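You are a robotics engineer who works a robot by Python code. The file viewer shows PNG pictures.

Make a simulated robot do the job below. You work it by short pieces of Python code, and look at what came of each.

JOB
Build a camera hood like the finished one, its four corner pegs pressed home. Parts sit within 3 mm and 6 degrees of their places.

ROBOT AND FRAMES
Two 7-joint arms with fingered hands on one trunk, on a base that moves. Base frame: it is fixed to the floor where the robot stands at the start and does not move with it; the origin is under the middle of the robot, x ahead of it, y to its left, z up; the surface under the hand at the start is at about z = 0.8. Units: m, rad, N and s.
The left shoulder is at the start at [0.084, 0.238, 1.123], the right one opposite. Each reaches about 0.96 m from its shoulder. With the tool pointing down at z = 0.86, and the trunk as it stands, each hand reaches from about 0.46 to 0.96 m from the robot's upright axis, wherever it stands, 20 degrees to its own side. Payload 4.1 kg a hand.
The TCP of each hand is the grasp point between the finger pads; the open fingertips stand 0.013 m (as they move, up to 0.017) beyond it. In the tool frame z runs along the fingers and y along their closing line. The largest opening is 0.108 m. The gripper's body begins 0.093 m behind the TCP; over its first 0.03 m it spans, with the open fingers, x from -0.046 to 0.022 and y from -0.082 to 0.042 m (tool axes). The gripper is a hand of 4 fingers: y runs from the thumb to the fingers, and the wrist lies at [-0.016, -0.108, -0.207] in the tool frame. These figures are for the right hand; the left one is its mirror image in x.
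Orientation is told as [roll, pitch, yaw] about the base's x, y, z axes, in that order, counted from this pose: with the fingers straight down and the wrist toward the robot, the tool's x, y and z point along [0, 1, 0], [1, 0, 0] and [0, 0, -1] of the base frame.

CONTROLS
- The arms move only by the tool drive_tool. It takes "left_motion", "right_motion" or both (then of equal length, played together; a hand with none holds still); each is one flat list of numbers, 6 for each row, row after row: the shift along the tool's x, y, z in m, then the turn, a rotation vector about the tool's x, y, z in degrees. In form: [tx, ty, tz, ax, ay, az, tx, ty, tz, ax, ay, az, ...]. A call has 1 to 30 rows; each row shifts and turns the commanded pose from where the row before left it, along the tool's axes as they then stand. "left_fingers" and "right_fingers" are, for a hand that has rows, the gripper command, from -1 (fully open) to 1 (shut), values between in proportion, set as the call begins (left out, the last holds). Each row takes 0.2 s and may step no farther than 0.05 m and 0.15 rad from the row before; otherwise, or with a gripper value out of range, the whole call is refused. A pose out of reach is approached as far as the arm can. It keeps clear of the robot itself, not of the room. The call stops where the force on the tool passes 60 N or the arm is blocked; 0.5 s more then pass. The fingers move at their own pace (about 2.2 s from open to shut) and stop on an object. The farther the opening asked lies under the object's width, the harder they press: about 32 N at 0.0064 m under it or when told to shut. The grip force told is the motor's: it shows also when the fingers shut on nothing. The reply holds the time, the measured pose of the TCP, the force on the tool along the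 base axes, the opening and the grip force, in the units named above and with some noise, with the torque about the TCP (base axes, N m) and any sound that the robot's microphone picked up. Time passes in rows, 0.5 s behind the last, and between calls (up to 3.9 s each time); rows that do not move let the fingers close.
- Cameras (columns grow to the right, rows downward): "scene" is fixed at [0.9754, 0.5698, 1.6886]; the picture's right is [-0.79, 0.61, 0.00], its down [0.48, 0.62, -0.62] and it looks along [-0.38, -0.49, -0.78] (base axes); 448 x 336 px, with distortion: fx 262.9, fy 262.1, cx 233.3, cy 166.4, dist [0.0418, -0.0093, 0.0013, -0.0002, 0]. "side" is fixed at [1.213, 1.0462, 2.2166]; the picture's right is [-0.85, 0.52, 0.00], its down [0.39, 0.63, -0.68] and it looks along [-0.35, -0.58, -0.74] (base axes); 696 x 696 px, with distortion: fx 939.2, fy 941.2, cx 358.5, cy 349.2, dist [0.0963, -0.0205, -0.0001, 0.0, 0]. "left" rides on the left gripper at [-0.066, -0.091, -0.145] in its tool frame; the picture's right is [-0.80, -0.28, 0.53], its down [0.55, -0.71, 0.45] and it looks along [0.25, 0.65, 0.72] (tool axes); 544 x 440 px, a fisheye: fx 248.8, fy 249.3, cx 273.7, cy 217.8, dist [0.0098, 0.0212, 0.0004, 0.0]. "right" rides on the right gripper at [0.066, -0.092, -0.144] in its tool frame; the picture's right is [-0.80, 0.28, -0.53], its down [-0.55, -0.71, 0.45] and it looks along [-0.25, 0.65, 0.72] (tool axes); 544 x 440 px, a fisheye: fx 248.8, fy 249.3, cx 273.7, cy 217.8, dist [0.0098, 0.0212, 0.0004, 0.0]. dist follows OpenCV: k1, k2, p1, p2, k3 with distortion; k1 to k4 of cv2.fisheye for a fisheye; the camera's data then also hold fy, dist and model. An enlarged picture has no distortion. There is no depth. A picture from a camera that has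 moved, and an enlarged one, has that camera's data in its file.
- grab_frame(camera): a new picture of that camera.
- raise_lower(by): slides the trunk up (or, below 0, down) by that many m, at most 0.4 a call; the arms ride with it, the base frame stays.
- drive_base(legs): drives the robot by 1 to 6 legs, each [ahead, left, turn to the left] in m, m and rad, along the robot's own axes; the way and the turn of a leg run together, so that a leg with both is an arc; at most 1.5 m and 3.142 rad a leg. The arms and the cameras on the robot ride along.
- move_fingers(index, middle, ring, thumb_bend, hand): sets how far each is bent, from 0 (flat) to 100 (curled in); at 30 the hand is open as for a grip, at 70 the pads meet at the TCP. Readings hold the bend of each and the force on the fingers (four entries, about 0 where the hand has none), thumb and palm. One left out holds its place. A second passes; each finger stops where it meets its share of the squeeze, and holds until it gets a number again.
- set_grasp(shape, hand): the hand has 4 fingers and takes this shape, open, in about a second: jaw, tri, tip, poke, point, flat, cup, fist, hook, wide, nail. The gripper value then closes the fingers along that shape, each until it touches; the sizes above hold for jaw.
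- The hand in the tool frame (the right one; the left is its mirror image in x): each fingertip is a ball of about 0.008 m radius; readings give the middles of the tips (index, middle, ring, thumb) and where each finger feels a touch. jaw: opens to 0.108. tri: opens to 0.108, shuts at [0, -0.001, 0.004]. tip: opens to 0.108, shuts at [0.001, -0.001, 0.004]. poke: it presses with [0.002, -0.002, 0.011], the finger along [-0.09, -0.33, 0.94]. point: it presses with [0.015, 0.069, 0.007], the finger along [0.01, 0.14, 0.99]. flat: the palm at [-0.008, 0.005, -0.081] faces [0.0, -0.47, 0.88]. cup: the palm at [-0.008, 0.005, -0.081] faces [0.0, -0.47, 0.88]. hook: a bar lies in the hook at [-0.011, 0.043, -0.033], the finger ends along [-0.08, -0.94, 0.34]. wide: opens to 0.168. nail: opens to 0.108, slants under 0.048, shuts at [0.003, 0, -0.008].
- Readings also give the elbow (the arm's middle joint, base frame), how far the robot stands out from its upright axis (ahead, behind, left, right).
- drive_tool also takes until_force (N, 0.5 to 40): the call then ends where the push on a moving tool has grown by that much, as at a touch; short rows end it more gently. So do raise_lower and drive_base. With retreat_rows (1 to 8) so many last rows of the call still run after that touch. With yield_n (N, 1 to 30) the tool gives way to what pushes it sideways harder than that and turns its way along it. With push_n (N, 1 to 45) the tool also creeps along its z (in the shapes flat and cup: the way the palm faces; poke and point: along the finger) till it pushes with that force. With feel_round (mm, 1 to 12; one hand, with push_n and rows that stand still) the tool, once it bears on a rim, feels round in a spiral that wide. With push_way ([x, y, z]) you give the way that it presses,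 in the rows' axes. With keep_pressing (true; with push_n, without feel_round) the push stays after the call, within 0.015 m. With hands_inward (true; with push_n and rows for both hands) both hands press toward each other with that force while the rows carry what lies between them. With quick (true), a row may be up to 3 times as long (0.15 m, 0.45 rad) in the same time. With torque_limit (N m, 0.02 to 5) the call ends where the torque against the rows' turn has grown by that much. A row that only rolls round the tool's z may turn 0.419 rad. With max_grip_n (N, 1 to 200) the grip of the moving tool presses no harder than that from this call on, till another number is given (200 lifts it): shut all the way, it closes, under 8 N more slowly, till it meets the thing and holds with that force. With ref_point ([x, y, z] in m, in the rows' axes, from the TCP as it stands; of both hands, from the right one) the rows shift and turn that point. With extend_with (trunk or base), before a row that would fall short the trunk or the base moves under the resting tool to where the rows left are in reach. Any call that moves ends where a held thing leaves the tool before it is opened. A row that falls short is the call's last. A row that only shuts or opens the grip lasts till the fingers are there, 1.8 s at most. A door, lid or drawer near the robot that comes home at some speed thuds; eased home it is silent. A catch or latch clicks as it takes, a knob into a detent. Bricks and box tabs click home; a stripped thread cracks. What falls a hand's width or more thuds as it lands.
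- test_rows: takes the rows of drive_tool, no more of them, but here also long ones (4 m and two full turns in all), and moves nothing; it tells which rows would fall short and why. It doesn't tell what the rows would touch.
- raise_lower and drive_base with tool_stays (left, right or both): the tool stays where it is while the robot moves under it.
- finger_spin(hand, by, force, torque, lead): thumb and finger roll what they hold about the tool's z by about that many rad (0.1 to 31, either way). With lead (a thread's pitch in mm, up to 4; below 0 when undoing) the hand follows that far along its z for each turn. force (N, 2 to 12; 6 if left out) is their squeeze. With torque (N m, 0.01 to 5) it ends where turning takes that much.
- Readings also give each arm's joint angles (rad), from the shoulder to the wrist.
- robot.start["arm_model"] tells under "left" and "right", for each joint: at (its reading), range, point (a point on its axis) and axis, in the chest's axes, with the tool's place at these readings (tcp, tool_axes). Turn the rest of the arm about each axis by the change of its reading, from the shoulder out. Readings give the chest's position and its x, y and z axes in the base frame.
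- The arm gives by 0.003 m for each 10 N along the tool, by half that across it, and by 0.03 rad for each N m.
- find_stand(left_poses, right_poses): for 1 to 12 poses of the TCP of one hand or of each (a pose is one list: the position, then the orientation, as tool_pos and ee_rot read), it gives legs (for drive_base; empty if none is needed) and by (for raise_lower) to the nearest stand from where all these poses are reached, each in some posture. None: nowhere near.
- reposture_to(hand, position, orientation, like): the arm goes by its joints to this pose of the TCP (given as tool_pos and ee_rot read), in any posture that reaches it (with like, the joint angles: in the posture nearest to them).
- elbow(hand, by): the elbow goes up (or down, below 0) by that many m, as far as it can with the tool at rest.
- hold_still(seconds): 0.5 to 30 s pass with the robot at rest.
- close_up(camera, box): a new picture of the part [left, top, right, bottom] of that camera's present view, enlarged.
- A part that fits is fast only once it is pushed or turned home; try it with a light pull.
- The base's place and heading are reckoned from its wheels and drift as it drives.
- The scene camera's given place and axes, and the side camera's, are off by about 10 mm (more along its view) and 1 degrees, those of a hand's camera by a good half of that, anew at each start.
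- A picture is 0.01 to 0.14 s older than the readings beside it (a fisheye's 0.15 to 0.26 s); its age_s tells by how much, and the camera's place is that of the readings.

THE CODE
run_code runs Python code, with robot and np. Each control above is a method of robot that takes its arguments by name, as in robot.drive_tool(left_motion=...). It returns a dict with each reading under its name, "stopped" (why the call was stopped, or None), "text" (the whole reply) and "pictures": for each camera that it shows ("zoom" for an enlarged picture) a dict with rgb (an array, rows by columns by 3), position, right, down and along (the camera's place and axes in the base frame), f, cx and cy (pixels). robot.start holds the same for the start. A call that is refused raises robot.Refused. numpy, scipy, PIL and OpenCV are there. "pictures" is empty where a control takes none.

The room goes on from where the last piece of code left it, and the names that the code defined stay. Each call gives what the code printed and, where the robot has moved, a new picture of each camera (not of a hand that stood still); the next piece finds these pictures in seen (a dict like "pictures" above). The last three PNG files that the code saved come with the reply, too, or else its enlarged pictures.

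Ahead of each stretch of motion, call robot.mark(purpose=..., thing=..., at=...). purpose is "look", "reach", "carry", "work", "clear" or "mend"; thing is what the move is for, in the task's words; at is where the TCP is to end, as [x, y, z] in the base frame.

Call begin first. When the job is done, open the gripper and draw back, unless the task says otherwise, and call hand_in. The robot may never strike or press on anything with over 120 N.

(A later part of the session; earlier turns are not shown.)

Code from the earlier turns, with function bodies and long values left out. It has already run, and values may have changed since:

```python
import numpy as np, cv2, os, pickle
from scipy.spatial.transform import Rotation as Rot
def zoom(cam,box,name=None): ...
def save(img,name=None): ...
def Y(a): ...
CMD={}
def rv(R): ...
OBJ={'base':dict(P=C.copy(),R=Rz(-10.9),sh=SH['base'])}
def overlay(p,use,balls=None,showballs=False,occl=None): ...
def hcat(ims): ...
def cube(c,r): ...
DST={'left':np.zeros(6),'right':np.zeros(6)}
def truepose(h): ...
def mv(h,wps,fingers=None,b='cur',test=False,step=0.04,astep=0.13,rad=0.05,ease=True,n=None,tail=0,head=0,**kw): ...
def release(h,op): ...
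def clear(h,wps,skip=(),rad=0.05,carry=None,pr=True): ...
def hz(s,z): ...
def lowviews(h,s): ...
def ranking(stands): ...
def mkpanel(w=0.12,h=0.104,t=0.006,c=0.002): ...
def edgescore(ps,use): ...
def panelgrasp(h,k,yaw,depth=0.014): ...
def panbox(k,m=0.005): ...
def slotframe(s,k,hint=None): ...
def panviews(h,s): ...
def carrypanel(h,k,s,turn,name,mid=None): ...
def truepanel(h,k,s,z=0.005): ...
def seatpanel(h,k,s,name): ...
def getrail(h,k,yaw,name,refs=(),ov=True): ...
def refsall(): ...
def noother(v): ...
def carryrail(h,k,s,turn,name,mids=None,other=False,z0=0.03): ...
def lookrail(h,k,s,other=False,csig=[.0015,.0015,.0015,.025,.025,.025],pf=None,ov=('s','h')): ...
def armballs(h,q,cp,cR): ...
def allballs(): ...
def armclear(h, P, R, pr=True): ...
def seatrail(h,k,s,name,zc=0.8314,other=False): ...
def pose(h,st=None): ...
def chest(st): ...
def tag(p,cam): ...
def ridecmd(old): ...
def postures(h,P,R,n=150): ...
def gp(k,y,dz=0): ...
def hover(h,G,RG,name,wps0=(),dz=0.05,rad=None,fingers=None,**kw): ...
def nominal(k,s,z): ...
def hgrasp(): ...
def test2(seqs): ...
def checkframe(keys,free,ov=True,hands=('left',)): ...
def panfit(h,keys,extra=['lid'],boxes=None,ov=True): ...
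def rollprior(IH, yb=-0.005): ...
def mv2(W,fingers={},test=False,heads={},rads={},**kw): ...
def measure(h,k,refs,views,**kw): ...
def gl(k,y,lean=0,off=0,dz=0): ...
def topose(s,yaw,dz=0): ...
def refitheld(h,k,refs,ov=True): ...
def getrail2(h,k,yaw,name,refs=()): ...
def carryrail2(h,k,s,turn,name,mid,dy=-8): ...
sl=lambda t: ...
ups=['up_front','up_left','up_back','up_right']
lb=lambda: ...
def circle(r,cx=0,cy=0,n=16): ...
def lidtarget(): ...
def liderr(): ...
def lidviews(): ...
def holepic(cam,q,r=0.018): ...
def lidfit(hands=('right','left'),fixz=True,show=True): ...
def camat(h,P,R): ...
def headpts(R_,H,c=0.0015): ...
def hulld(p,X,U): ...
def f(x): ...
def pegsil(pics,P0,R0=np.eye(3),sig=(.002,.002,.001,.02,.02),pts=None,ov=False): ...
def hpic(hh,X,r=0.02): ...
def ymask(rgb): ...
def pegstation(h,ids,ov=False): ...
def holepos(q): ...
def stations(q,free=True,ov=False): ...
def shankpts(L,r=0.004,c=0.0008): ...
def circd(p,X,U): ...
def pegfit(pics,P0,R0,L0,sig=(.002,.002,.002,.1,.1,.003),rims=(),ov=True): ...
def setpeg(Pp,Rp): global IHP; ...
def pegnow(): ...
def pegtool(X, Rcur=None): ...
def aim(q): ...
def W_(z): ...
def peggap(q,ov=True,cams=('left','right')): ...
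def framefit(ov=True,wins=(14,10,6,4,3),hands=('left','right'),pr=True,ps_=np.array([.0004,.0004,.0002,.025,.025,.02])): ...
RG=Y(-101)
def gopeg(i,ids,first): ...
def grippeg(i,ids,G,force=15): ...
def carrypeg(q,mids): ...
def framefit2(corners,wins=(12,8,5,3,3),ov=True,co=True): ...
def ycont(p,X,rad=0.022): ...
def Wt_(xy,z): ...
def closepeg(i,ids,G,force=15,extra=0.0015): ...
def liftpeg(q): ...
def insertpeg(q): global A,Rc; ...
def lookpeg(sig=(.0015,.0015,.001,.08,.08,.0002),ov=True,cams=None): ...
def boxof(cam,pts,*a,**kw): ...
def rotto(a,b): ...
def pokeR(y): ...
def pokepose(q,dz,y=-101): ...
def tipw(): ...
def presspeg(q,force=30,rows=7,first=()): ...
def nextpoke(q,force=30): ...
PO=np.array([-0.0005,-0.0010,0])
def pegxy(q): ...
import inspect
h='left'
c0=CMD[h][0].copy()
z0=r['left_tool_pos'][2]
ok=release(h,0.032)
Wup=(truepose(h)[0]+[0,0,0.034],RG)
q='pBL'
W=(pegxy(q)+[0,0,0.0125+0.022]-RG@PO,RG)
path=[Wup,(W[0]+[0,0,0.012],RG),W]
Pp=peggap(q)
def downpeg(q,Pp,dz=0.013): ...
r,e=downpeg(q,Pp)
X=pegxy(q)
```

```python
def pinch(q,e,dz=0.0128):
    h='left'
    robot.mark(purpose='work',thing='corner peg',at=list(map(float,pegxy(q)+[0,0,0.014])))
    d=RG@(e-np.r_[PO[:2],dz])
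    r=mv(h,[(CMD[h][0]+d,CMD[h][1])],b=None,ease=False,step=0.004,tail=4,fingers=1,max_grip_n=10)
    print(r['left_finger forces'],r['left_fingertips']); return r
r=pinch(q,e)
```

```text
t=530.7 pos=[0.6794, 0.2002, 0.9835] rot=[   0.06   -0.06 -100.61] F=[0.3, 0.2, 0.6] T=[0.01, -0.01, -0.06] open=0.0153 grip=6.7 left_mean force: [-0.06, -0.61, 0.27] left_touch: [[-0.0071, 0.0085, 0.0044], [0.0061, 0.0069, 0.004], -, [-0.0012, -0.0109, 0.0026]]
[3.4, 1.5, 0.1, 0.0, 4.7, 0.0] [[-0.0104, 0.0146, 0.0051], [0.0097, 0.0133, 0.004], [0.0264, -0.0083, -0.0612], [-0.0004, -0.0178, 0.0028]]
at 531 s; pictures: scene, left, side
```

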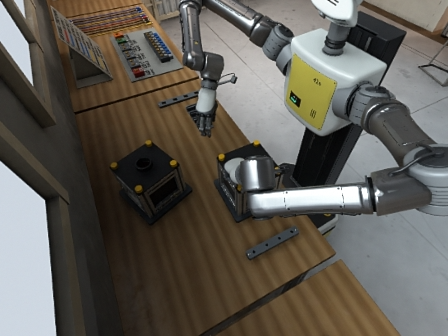

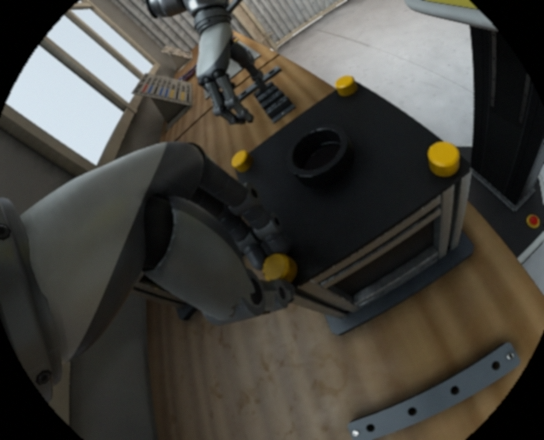

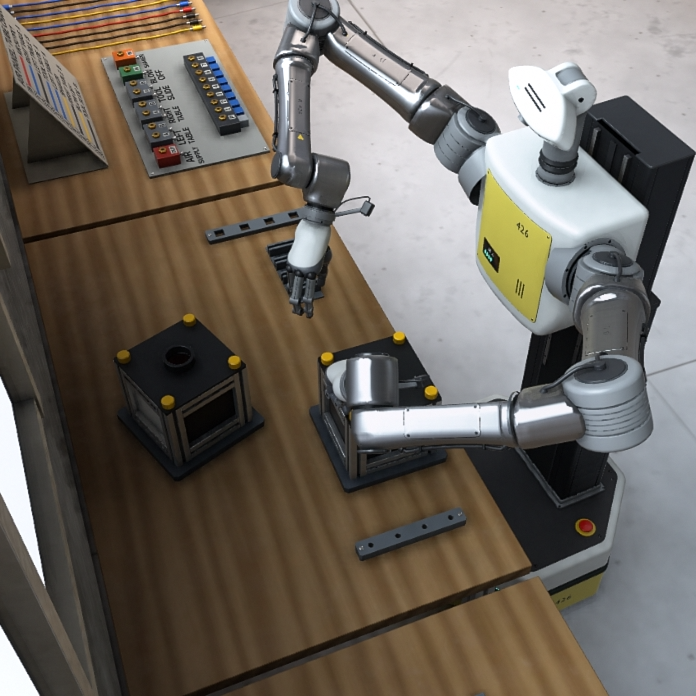

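```python
def pull(q,r,dz=0.0024,head=2):
    h='left'; c0=CMD[h][0].copy(); z0=r['left_tool_pos'][2]
    r=mv(h,[(c0+[0,0,dz],CMD[h][1])],b=None,ease=False,step=0.0015,tail=3,head=head)
    print('rose',(r['left_tool_pos'][2]-z0)*1000,r['left_finger forces'])
    X=pegxy(q); save(hcat([hpic('left',X+[0,0,0.006],0.022)['rgb'],hpic('right',X+[0,0,0.006],0.022)['rgb']]))
    return r,c0
r,c0=pull(q,r)
```

```text
t=532.6 pos=[0.6804, 0.1994, 0.9843] rot=[   0.06   -0.17 -100.61] F=[0.3, -0.9, -4.1] T=[-0.01, 0.03, -0.01] open=0.0139 grip=9.9 left_mean force: [-0.02, -0.09, -4.01] left_touch: [[-0.0072, 0.009, 0.0047], [0.0062, 0.0082, 0.0036], -, [-0.0013, -0.0113, 0.0026]]
rose 0.7999999999999119 [5.8, 3.5, 0.1, 0.0, 8.2, 0.0]
at 533 s; pictures: scene, side, v0169.png
```

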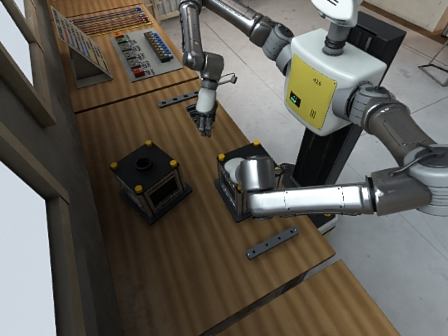

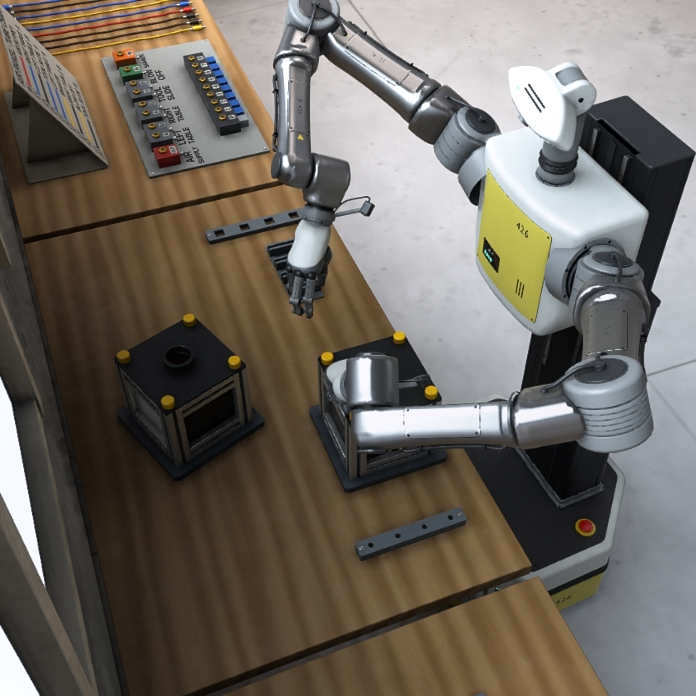

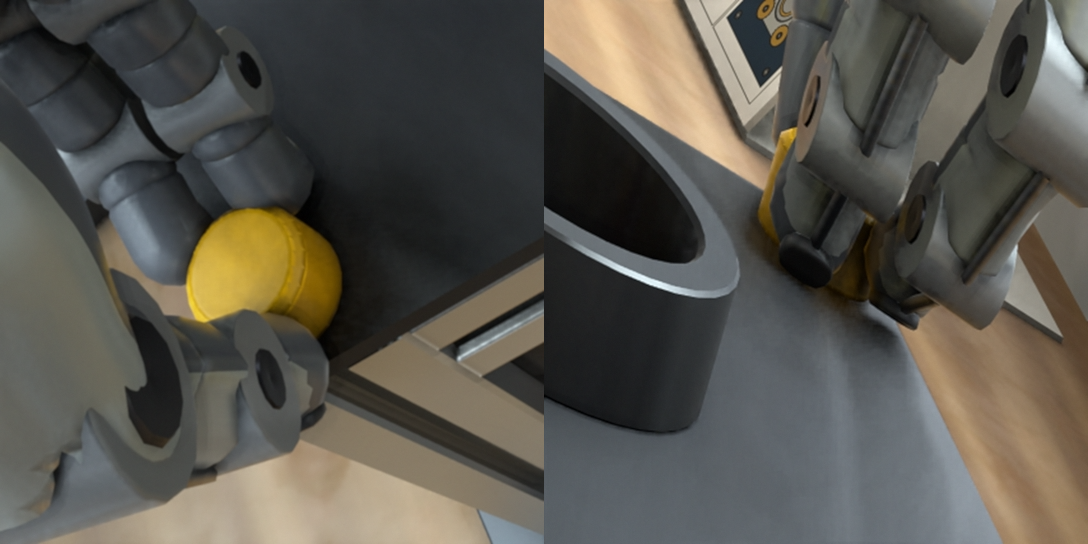

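```python
robot.mark(purpose='clear',thing='corner peg',at=list(map(float,pegxy(q)+[0,0,0.045])))
r=mv(h,[(c0+[0,0,0.0007],CMD[h][1])],b=None,ease=False,step=0.002)
ok=release(h,0.032)
assert ok
Wup=(truepose(h)[0]+[0,0,0.034],RG)
q='pFL'
W=(pegxy(q)+[0,0,0.0125+0.022]-RG@PO,RG)
path=[Wup,(W[0]+[0,0,0.012],RG),W]
assert mv(h,path,test=True,rad=0.012)
robot.mark(purpose='reach',thing='corner peg',at=list(map(float,pegxy(q)+[0,0,0.013])))
r=mv(h,path,rad=0.012,step=0.025)
stations(q,free=False)
Pp=peggap(q)
print(truepose(h)[0],W[0],r['left_fingertips'])
```

```text
t=533.4 pos=[0.6805, 0.199, 0.984] rot=[   0.17   -0.17 -100.61] F=[0.9, -0.8, -0.7] T=[-0.01, 0.01, 0.0] open=0.0138 grip=6.9 left_touch: [[-0.0067, 0.009, 0.0054], [0.0064, 0.0079, 0.0043], -, [-0.0011, -0.0112, 0.0032]]
t=535.0 pos=[0.6807, 0.1995, 0.9842] rot=[   0.06   -0.06 -100.61] F=[0.6, -0.1, 0.8] T=[0.01, 0.02, 0.0] open=0.0316 grip=0.0 left_mean force: [0.25, -0.27, -0.38]
  released True [0.1, 0.1, 0.0, 0.0, 0.0, 0.0]
7 rows: every row is in reach
t=537.2 pos=[0.5408, 0.2275, 1.0026] rot=[  -0.06    0.57 -100.61] F=[-0.9, -0.4, 0.3] T=[-0.01, -0.01, 0.01] open=0.0315 grip=0.0
   left [-1.4 -1.9  3.2] [ 0.43 -0.08 -0.11]   right [-0.6  0.3  0.4] [-0.13 -0.02 -0.05]  lid err [-0.21 -0.32  1.14] [-0.09 -0.17 -0.25]
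   pFL head underside from lid top [ 0.48 -1.92  0.53] [ 0.3 -0.4  0. ]
[0.5412 0.2263 1.0058] [0.5425 0.2248 1.0052] [[-0.0092, 0.0249, 0.0043], [0.009, 0.0238, 0.0037], [0.0275, -0.0084, -0.0601], [0.0015, -0.0234, 0.0018]]
at 537 s; pictures: scene, left, side, v0170.png
```

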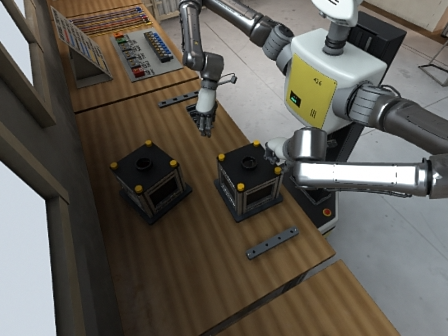

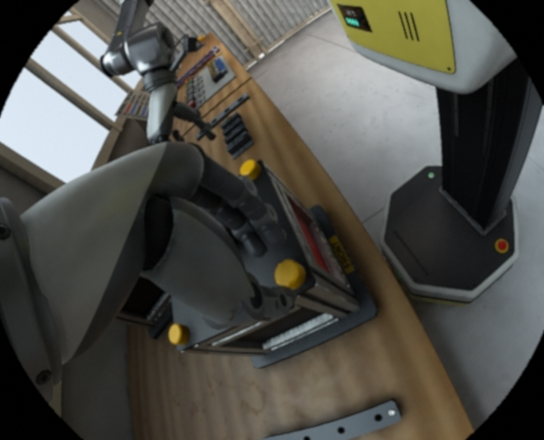

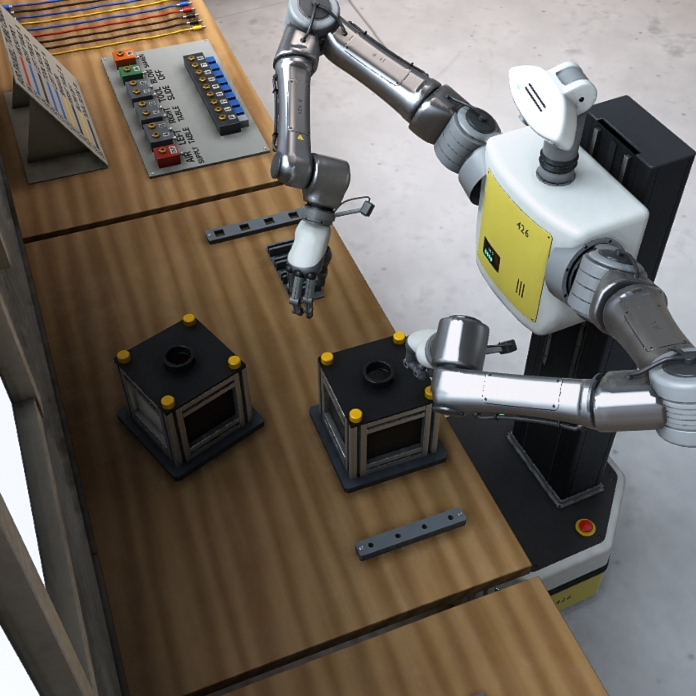

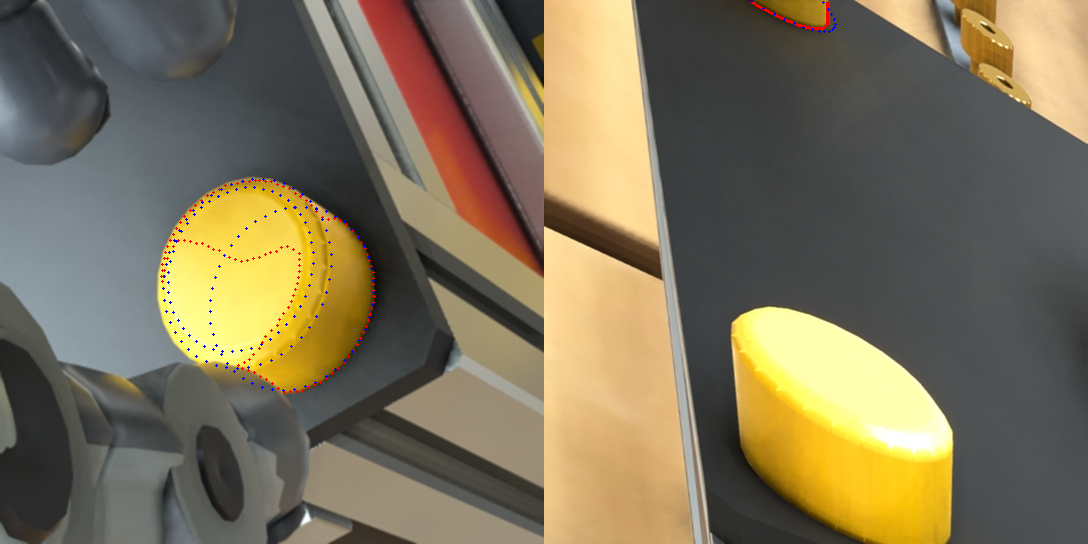

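```python
Pp=pegxy(q)
r,e=downpeg(q,Pp,dz=0.0133)
X=pegxy(q); p=hpic('left',X+[0,0,0.006],0.025)
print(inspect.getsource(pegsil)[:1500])
save(hcat([p['rgb']]))
```

```text
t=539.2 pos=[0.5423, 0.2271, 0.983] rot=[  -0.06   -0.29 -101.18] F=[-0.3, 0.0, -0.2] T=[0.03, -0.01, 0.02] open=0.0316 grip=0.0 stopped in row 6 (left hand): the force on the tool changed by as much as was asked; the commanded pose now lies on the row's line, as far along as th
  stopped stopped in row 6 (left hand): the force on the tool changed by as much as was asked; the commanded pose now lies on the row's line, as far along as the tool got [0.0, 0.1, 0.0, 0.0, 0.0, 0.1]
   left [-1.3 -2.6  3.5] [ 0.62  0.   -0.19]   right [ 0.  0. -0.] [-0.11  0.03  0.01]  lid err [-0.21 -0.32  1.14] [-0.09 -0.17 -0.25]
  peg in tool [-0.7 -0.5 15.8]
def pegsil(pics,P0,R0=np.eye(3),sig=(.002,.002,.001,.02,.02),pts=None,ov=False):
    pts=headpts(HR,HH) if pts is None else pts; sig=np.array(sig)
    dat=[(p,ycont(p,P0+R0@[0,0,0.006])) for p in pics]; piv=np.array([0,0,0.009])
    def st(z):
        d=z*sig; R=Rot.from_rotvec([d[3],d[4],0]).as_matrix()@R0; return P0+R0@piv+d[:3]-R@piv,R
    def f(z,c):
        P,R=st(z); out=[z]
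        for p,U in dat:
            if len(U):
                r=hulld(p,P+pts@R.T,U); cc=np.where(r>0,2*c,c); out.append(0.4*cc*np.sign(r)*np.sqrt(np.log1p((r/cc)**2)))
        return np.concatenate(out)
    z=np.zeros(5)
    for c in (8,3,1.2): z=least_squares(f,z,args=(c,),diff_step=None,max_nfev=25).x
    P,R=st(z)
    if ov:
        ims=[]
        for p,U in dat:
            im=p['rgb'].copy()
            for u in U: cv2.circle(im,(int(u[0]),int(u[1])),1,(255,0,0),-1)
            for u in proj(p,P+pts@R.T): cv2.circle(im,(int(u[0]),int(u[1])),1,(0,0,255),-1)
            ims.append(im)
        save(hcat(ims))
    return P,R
at 539 s; pictures: scene, left, side, v0171.png
```

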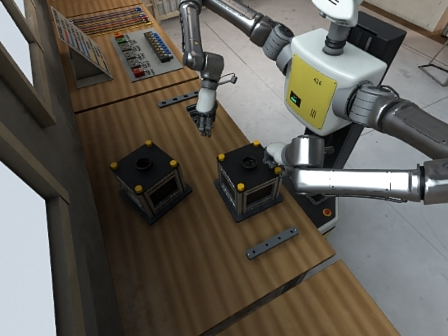

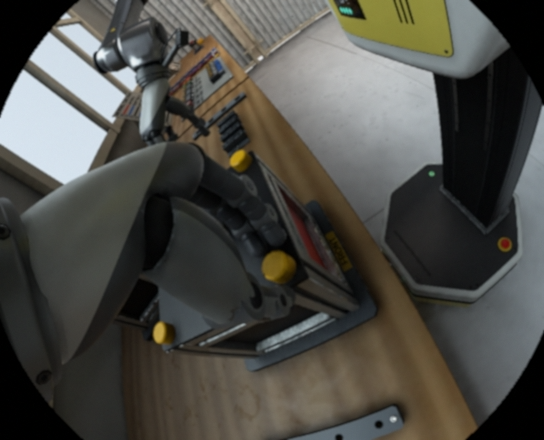

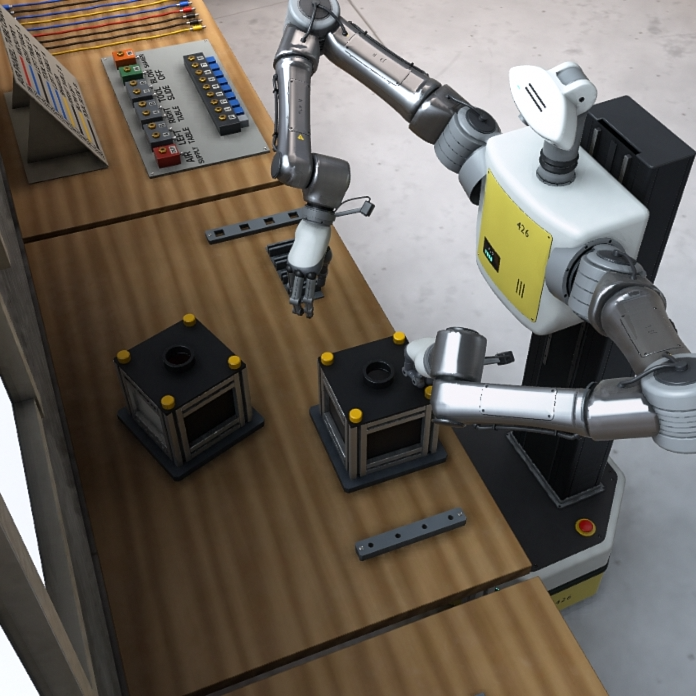

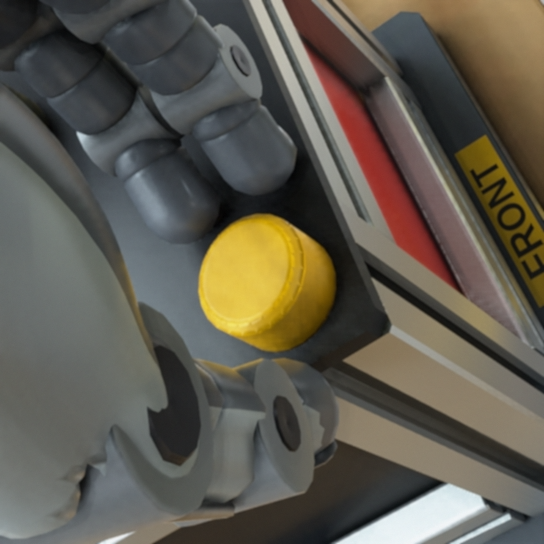

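```python
DST['left']=np.r_[DST['left'][:3]*0.5,np.radians([0.1,0,-0.15])]
ps=framefit2({'left':['pFL','pBL'],'right':['pBR','pFR']},co=False)
Pt,Rt=truepose('left'); print(np.round(Rt.T@(pegxy(q)-Pt)*1000,1), pegxy(q))
Pp=peggap(q,cams=('left','side'))
print(np.round(Rt.T@(Pp-Pt)*1000,1))
```

```text
left [-1.3 -1.8 -0.5] [-0.01 -0.04 -0.11]
   right [-0.   0.1  0. ] [-0.1   0.02 -0.03]
   pFL top [-70.6  70.4 149.7] hole [-70.3  70.  153.9]
   pFR top [-70.  -70.  149.3] hole [-69.7 -70.  154.1]
   pBL top [ 70.1  70.9 149.3] hole [ 69.7  70.6 154.2]
   pBR top [ 70.6 -68.8 149.2] hole [ 70.3 -69.3 154.4]
   up_front [-67.7   0.5 133.6]   up_left [  1.4  70.3 133.6]   up_back [ 66.6   1.4 133.6]   up_right [  0.2 -70.  133.6]   lid [ -0.    0.3 154.2][-0.08 -0.14  0.26]
[-0.4  0.2 11.8] [0.5424 0.2259 0.9707]
   pFL head underside from lid top [-0.01 -0.    0.52] [-0.5 -0.   0. ]
[-0.4  0.2 11.4]
at 539 s; pictures: v0173.png
```

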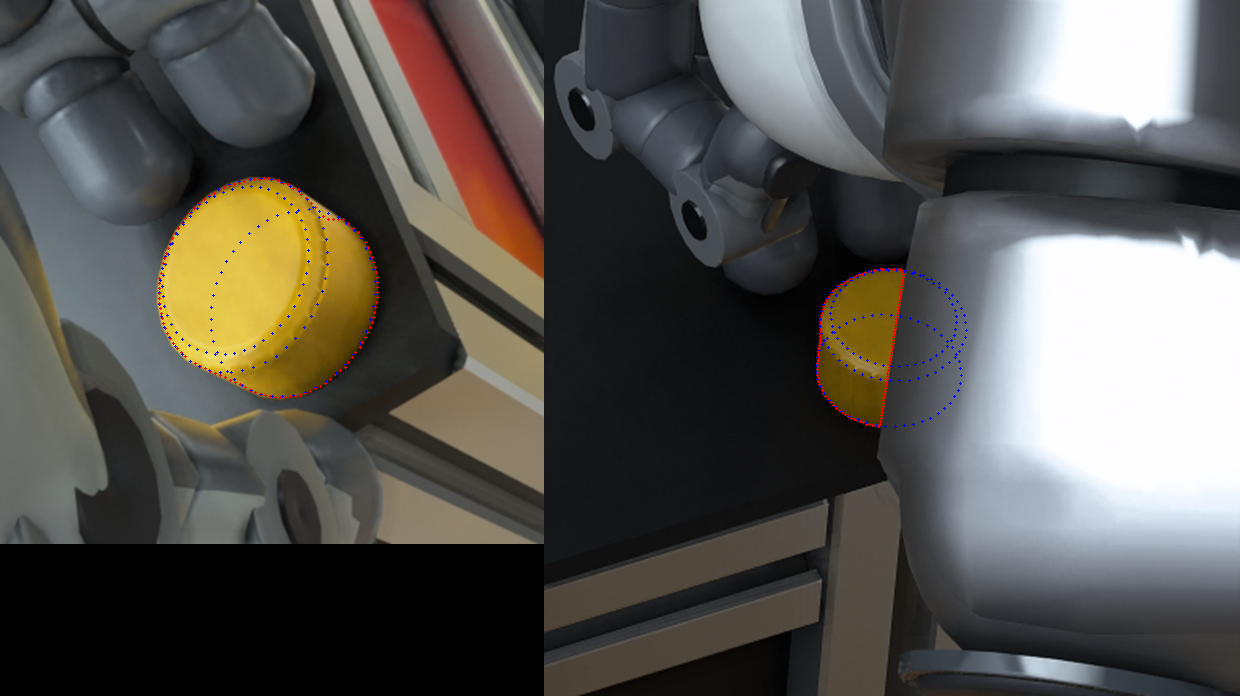

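```python
e=Rt.T@(pegxy(q)-Pt)
r=pinch(q,e)
```

```text
t=540.7 pos=[0.5424, 0.2236, 0.9826] rot=[  -0.06   -0.29 -101.18] F=[0.5, -1.2, 0.6] T=[-0.05, -0.03, -0.05] open=0.0138 grip=7.3 left_mean force: [0.36, -0.35, 0.3] left_touch: [[-0.0059, 0.0079, 0.0051], [0.005, 0.0064, 0.0036], -, [-0.0004, -0.0134, 0.0032]]
[2.5, 2.7, 0.0, 0.1, 4.0, 0.0] [[-0.0097, 0.0134, 0.0052], [0.0093, 0.0109, 0.0041], [0.0275, -0.0084, -0.0601], [0.0016, -0.0188, 0.0029]]
at 541 s; pictures: scene, left, side
```

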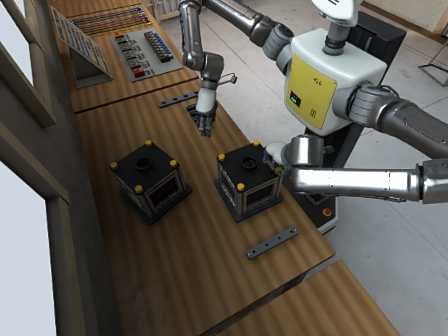

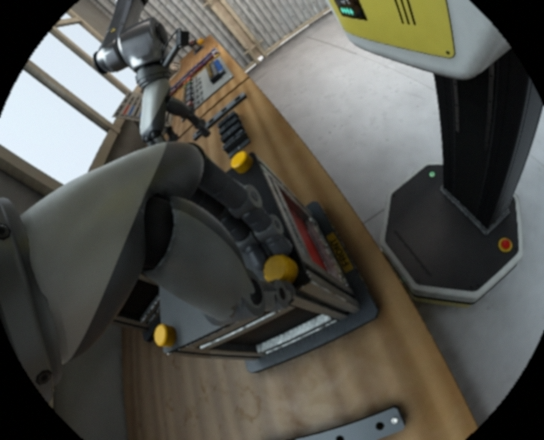

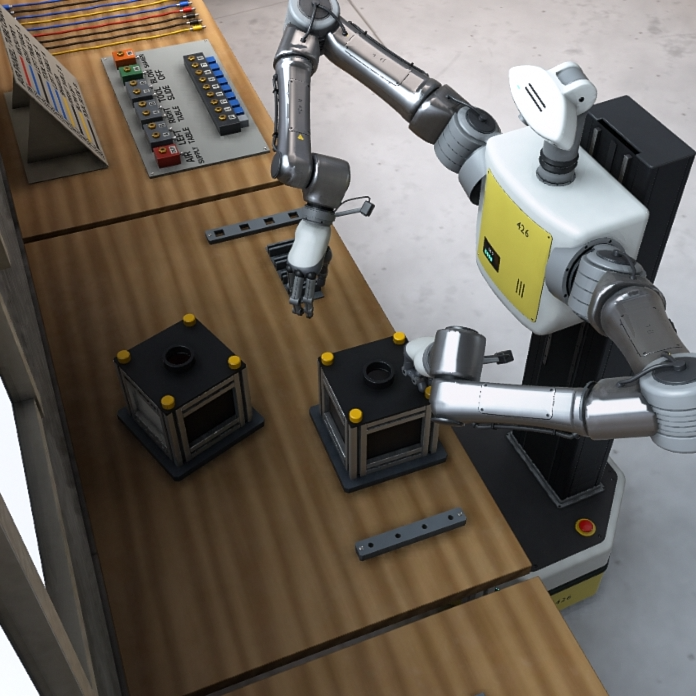

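```python
r,c0=pull(q,r)
```

```text
t=542.7 pos=[0.543, 0.2245, 0.9846] rot=[  -0.06   -0.29 -101.18] F=[0.5, -1.4, -5.2] T=[-0.07, 0.01, 0.03] open=0.0112 grip=10.2 left_mean force: [0.54, -0.97, -4.34] left_touch: [[-0.0085, 0.0079, 0.0048], [0.0058, 0.0068, 0.0045], -, [0.0, -0.0115, 0.0029]]
rose 2.0000000000000018 [4.6, 4.3, 0.0, 0.0, 8.4, 0.0]
at 543 s; pictures: scene, left, side, v0174.png
```

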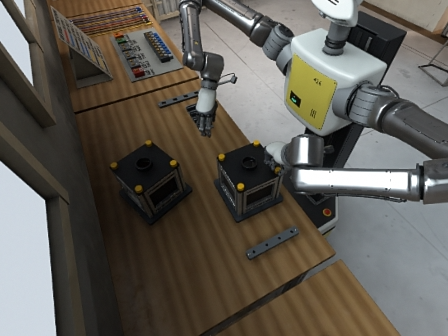

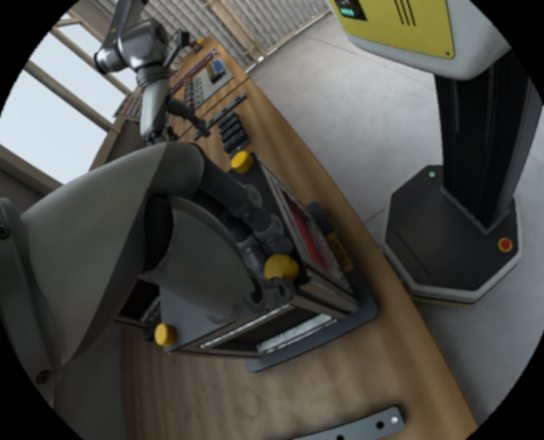

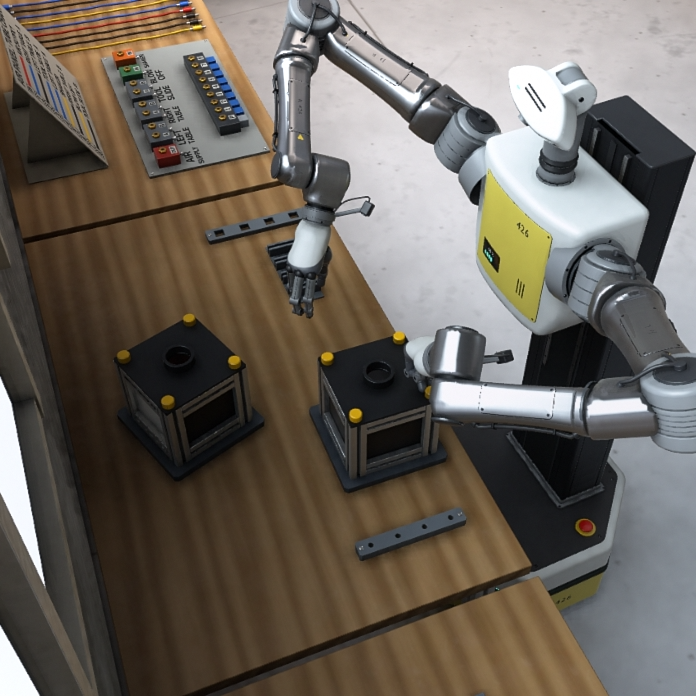

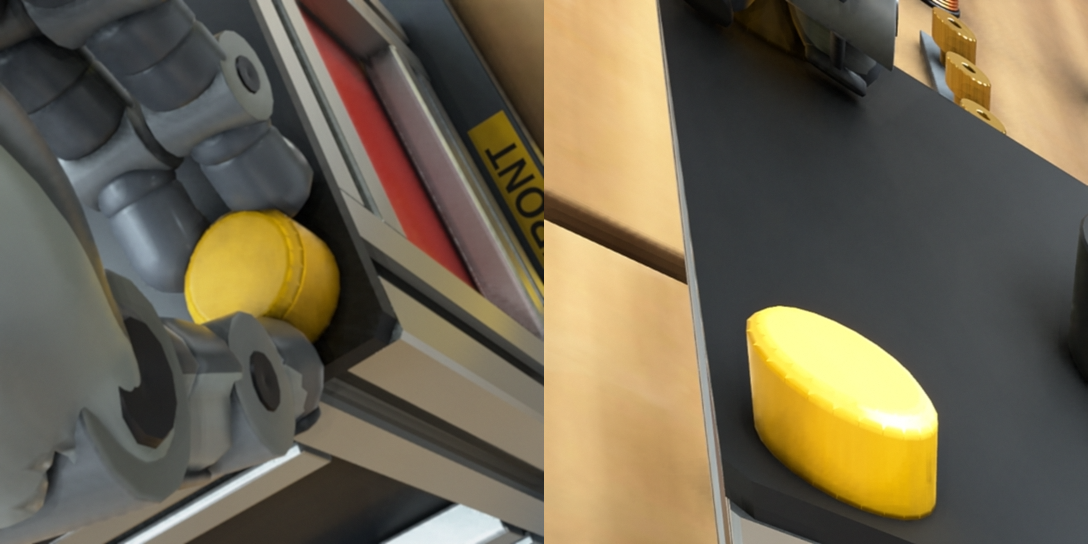

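```python
robot.mark(purpose='clear',thing='corner peg',at=list(map(float,pegxy(q)+[0,0,0.045])))
r=mv(h,[(c0+[0,0.0004,0.0008],CMD[h][1])],b=None,ease=False,step=0.002)
ok=release(h,0.032)
assert ok
Wup=(truepose(h)[0]+[0,0,0.034],RG)
r=mv(h,[Wup])
ps=framefit2({'left':['pFL','pFR'],'right':['pBR','pFR']},co=False)
print({k:(np.round(v['P'],4), list(v.keys())) for k,v in OBJ.items()})
```

```text
t=543.4 pos=[0.5429, 0.2249, 0.9841] rot=[  -0.06   -0.29 -101.18] F=[0.0, -1.2, -0.1] T=[-0.01, 0.04, 0.0] open=0.0105 grip=7.7 left_touch: [[-0.0072, 0.0076, 0.0046], [0.0062, 0.0057, 0.0047], -, [-0.0004, -0.0121, 0.003]]
t=545.1 pos=[0.5421, 0.2251, 0.9844] rot=[  -0.06   -0.29 -101.18] F=[-0.5, 0.0, 0.6] T=[-0.01, -0.01, 0.0] open=0.0311 grip=0.1 left_mean force: [-0.04, -0.48, -0.28]
  released True [0.1, 0.0, 0.0, 0.1, 0.1, 0.0]
t=545.8 pos=[0.5422, 0.2259, 1.0167] rot=[   0.06   -0.29 -101.18] F=[0.0, 0.6, 0.2] T=[-0.01, 0.0, -0.03] open=0.0309 grip=0.1
   left [-2.5 -1.8 -1. ] [-0.05  0.02 -0.05]
   right [ 0.3 -0.4 -1. ] [-0.1  -0.   -0.04]
   pFL top [-70.7  70.9 149.7] hole [-70.4  70.4 153.9]
   pFR top [-69.7 -70.  149.3] hole [-70.  -69.6 154.1]
   pBL top [ 70.2  70.9 149.3] hole [ 69.6  70.8 154.2]
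   pBR top [ 70.6 -68.8 149.2] hole [ 70.  -69.2 154.3]
   up_front [-67.9   1.5 133.5]   up_left [  0.4  70.4 133.4]   up_back [ 66.1   1.5 133.6]   up_right [  0.2 -70.  133.5]   lid [ -0.2   0.6 154.1][-0.05 -0.11  0.16]
{'base': (array([0.5982, 0.1436, 0.8164]), ['P', 'R', 'sh']), 'lid': (array([0.5982, 0.1442, 0.9705]), ['P', 'R', 'sh']), 'model': (array([ 0.879 , -0.0766,  0.8164]), ['P', 'R', 'sh']), 'pegbar': (array([0.6664, 0.3579, 0.802 ]), ['P', 'R', 'sh']), 'pFL': (array([0.5426, 0.2263, 0.8171]), ['P', 'R', 'sh', 'piv']), 'pBL': (array([0.6806, 0.1996, 0.8167]), ['P', 'R', 'sh', 'piv']), 'pBR': (array([0.6542, 0.062 , 0.8166]), ['P', 'R', 'sh', 'piv']), 'pFR': (array([0.5166, 0.0887, 0.8167]), ['P', 'R', 'sh', 'piv']), 'lo_front': (array([0.5301, 0.1565, 0.8323]), ['P', 'R', 'sh']), 'pn_front': (array([0.5299, 0.1577, 0.8374]), ['P', 'R', 'sh', 'piv']), 'lo_left': (array([0.6129, 0.2127, 0.8317]), ['P', 'R', 'sh']), 'lo_back': (array([0.6672, 0.1313, 0.8318]), ['P', 'R', 'sh']), 'lo_right': (array([0.5852, 0.0746, 0.8326]), ['P', 'R', 'sh']), 'pn_back': (array([0.6679, 0.1309, 0.8381]), ['P', 'R', 'sh', 'piv']), 'pn_right': (array([0.5846, 0.0744, 0.8389]), ['P', 'R', 'sh', 'piv']), 'pn_left': (array([0.6121, 0.2148, 0.8376]), ['P', 'R', 'sh', 'piv']), 'up_front': (array([0.5318, 0.158 , 0.9499]), ['P', 'R', 'sh']), 'up_right': (array([0.5851, 0.0748, 0.9499]), ['P', 'R', 'sh']), 'up_left': (array([0.612 , 0.2127, 0.9498]), ['P', 'R', 'sh']), 'up_back': (array([0.6635, 0.1325, 0.9499]), ['P', 'R', 'sh'])}
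at 546 s; pictures: scene, left, side
```

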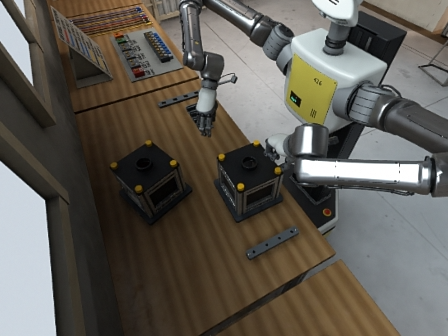

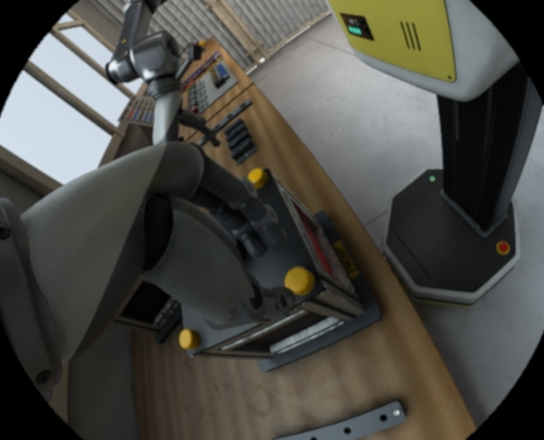

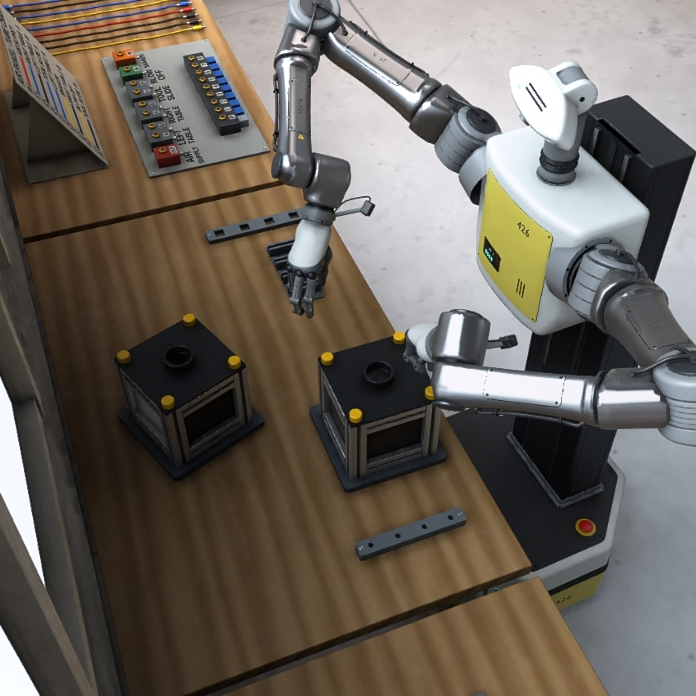

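```python
Rb_=OBJ['base']['R']; O=OBJ['base']['P']
import copy
keep={k:dict(OBJ[k]) for k in ups}
for k in ups: print(k,np.round(rv(Rb_.T@OBJ[k]['R']),2))
OBJ['up_front']['P']=O+Rb_@np.array([-0.0702,0.0004,0.1335])
OBJ['up_back']['P']=O+Rb_@np.array([0.0703,0.001,0.1335])
B=allballs()
pb=zoom('side',boxof('side',cube(OBJ['up_back']['P'],[.03,.075,.02]),minw=100))
pc=zoom('scene',boxof('scene',cube(OBJ['up_back']['P']-[0,0,0.03],[.03,.075,.05]),minw=60))
save(hcat([pb['rgb'],overlay(pb,['up_back','pBL','pBR','lid'],B),pc['rgb']]))
pf=hpic('left',OBJ['up_front']['P']+Rb_@np.array([-0.01,0.04,0]),0.025)
pf2=hpic('left',OBJ['up_front']['P']+Rb_@np.array([-0.01,-0.04,0]),0.025)
save(hcat([pf['rgb'],overlay(pf,['up_front','pFL','pFR','lid'],B),pf2['rgb']]))
```

```text
up_front [  1.26   0.59 -91.87]
up_left [ 0.12 -0.05  0.21]
up_back [ 0.   -0.31 90.82]
up_right [   0.21    0.1  -179.55]
at 546 s; pictures: v0176.png, v0177.png
```

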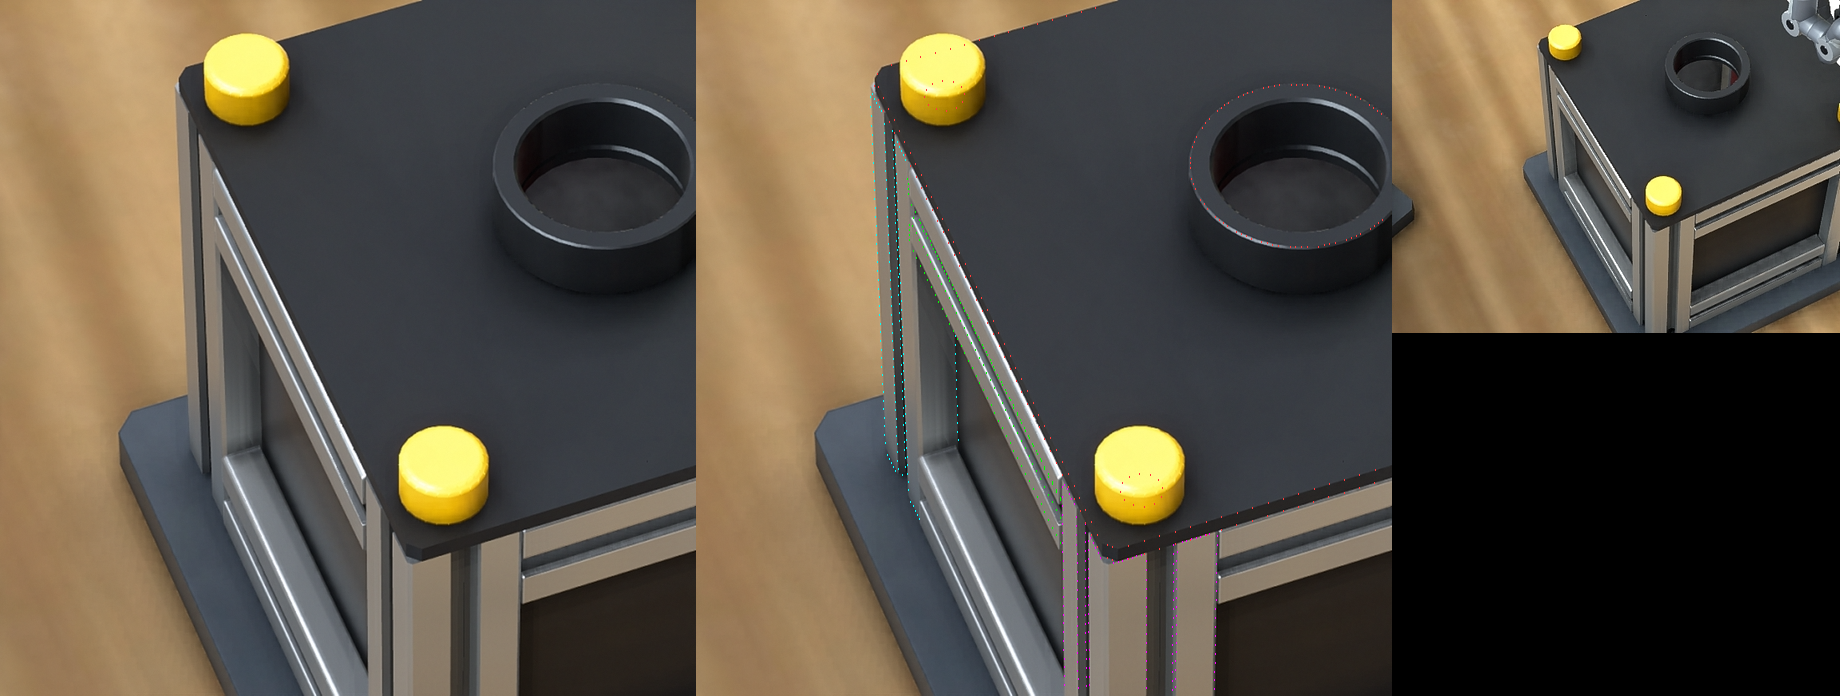

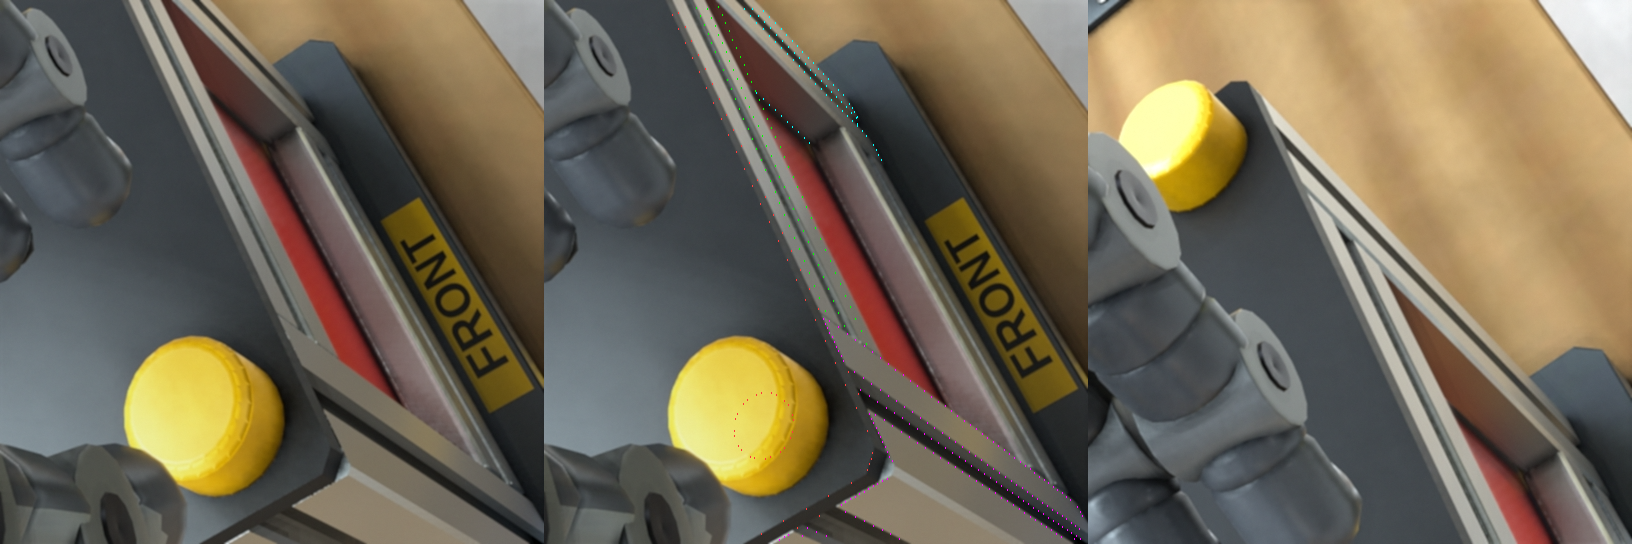

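```python
OBJ['up_front']['R']=Rb_@Rot.from_euler('z',-90,degrees=True).as_matrix()
OBJ['up_back']['R']=Rb_@Rot.from_euler('z',90,degrees=True).as_matrix()
ps=framefit2({'left':['pFL','pFR'],'right':['pBR','pFR']},wins=(5,3,3,2),co=False,ov=False)
for k in ups: print(k,np.round(rv(Rb_.T@OBJ[k]['R']),2))
P=truepose('left')[0]
Wb=[(P+[0,0.01,0.03],RG),(np.array([0.55,0.42,1.06]),Y(-85))]
mv('left',Wb,test=True)
```

```text
left [-2.4 -1.8 -0.9] [-0.05  0.02 -0.05]
   right [ 0.3 -0.4 -1. ] [-0.1  -0.03 -0.05]
   pFL top [-70.7  71.  149.7] hole [-70.4  70.4 154. ]
   pFR top [-69.6 -70.1 149.4] hole [-70.  -69.6 154. ]
   pBL top [ 70.2  70.9 149.3] hole [ 69.6  70.9 154.3]
   pBR top [ 70.6 -68.7 149.2] hole [ 70.  -69.1 154.3]
   up_front [-69.9   1.5 133.3]   up_left [  0.5  70.4 133.3]   up_back [ 70.5   1.  133.5]   up_right [  0.2 -69.9 133.5]   lid [ -0.2   0.7 154.2][-0.03 -0.12  0.17]
up_front [ -0.09  -0.19 -90.47]
up_left [ 0.14 -0.07  0.22]
up_back [-0.08 -0.01 89.83]
up_right [   0.21    0.04 -179.46]
7 rows: every row is in reach
at 546 s; pictures: scene, side, 3925_zoom.png, 3927_zoom.png, 3929_zoom.png
```

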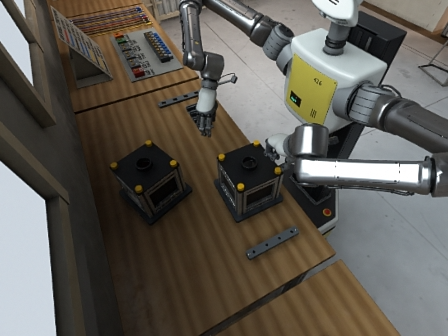

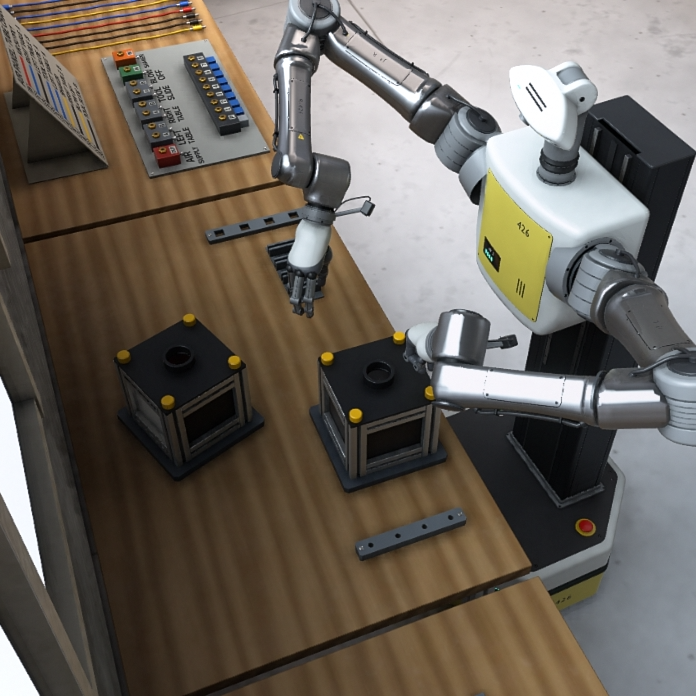

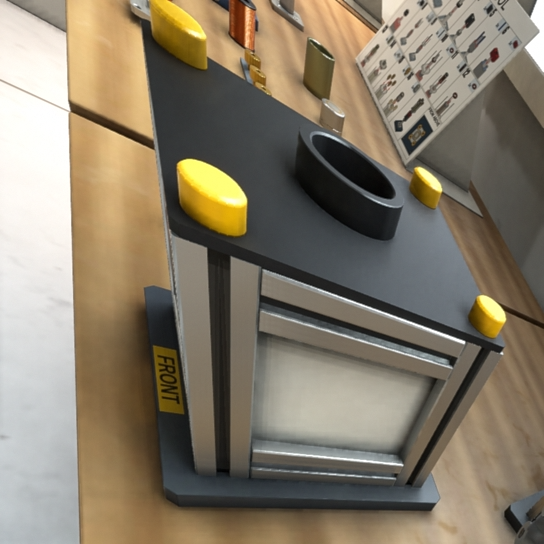

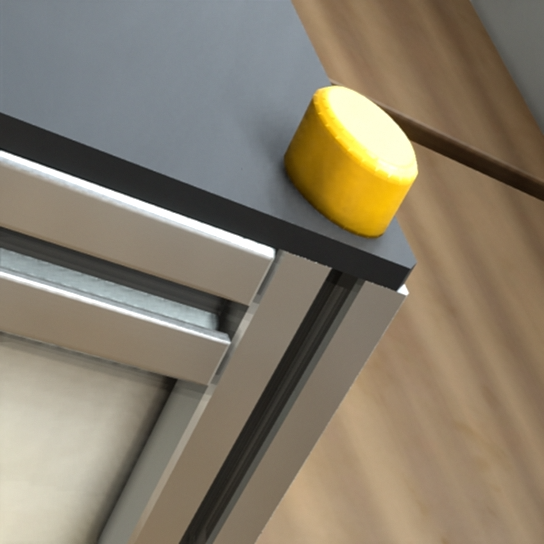

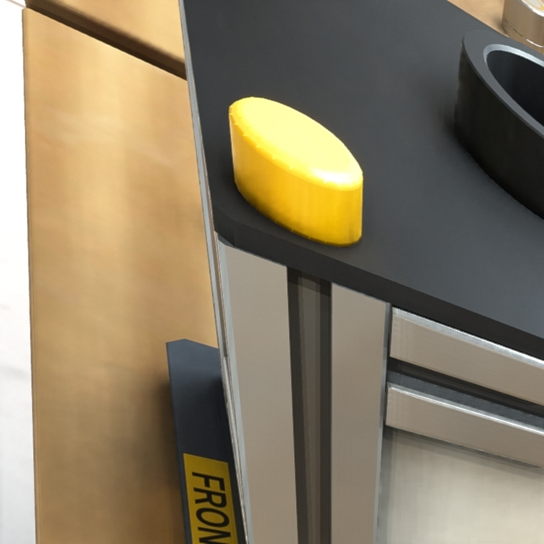

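```python
clear('left',Wb)
robot.mark(purpose='clear',thing='camera hood',at=[0.55,0.42,1.06])
r=mv('left',Wb,fingers=-1,max_grip_n=200)
a=zoom('side',boxof('side',cube(OBJ['base']['P']+[0,0,0.08],[.1,.1,.1])))
b_=zoom('side',boxof('side',cube(OBJ['model']['P']+[0,0,0.08],[.1,.1,.1])))
save(hcat([a['rgb'],b_['rgb']]))
a=zoom('scene',boxof('scene',cube(OBJ['base']['P']+[0,0,0.08],[.1,.1,.1])))
b_=zoom('scene',boxof('scene',cube(OBJ['model']['P']+[0,0,0.08],[.1,.1,.1])))
c_=zoom('left',boxof('left',cube(OBJ['base']['P']+[0,0,0.08],[.1,.1,.1])))
save(hcat([a['rgb'],b_['rgb'],c_['rgb']]))
print(r['right_opening'],r['left_opening'])
```

```text
clearance lid:41(@0/24) pFL:45(@0/24) up_front:47(@0/24) up_left:49(@0/42)
t=548.4 pos=[0.5507, 0.42, 1.0619] rot=[ -0.06   0.11 -84.51] F=[0.7, -0.5, 0.3] T=[0.02, -0.01, 0.01] open=0.1049 grip=0.0
0.0721 0.1049
at 548 s; pictures: scene, left, side, v0178.png, v0179.png
```

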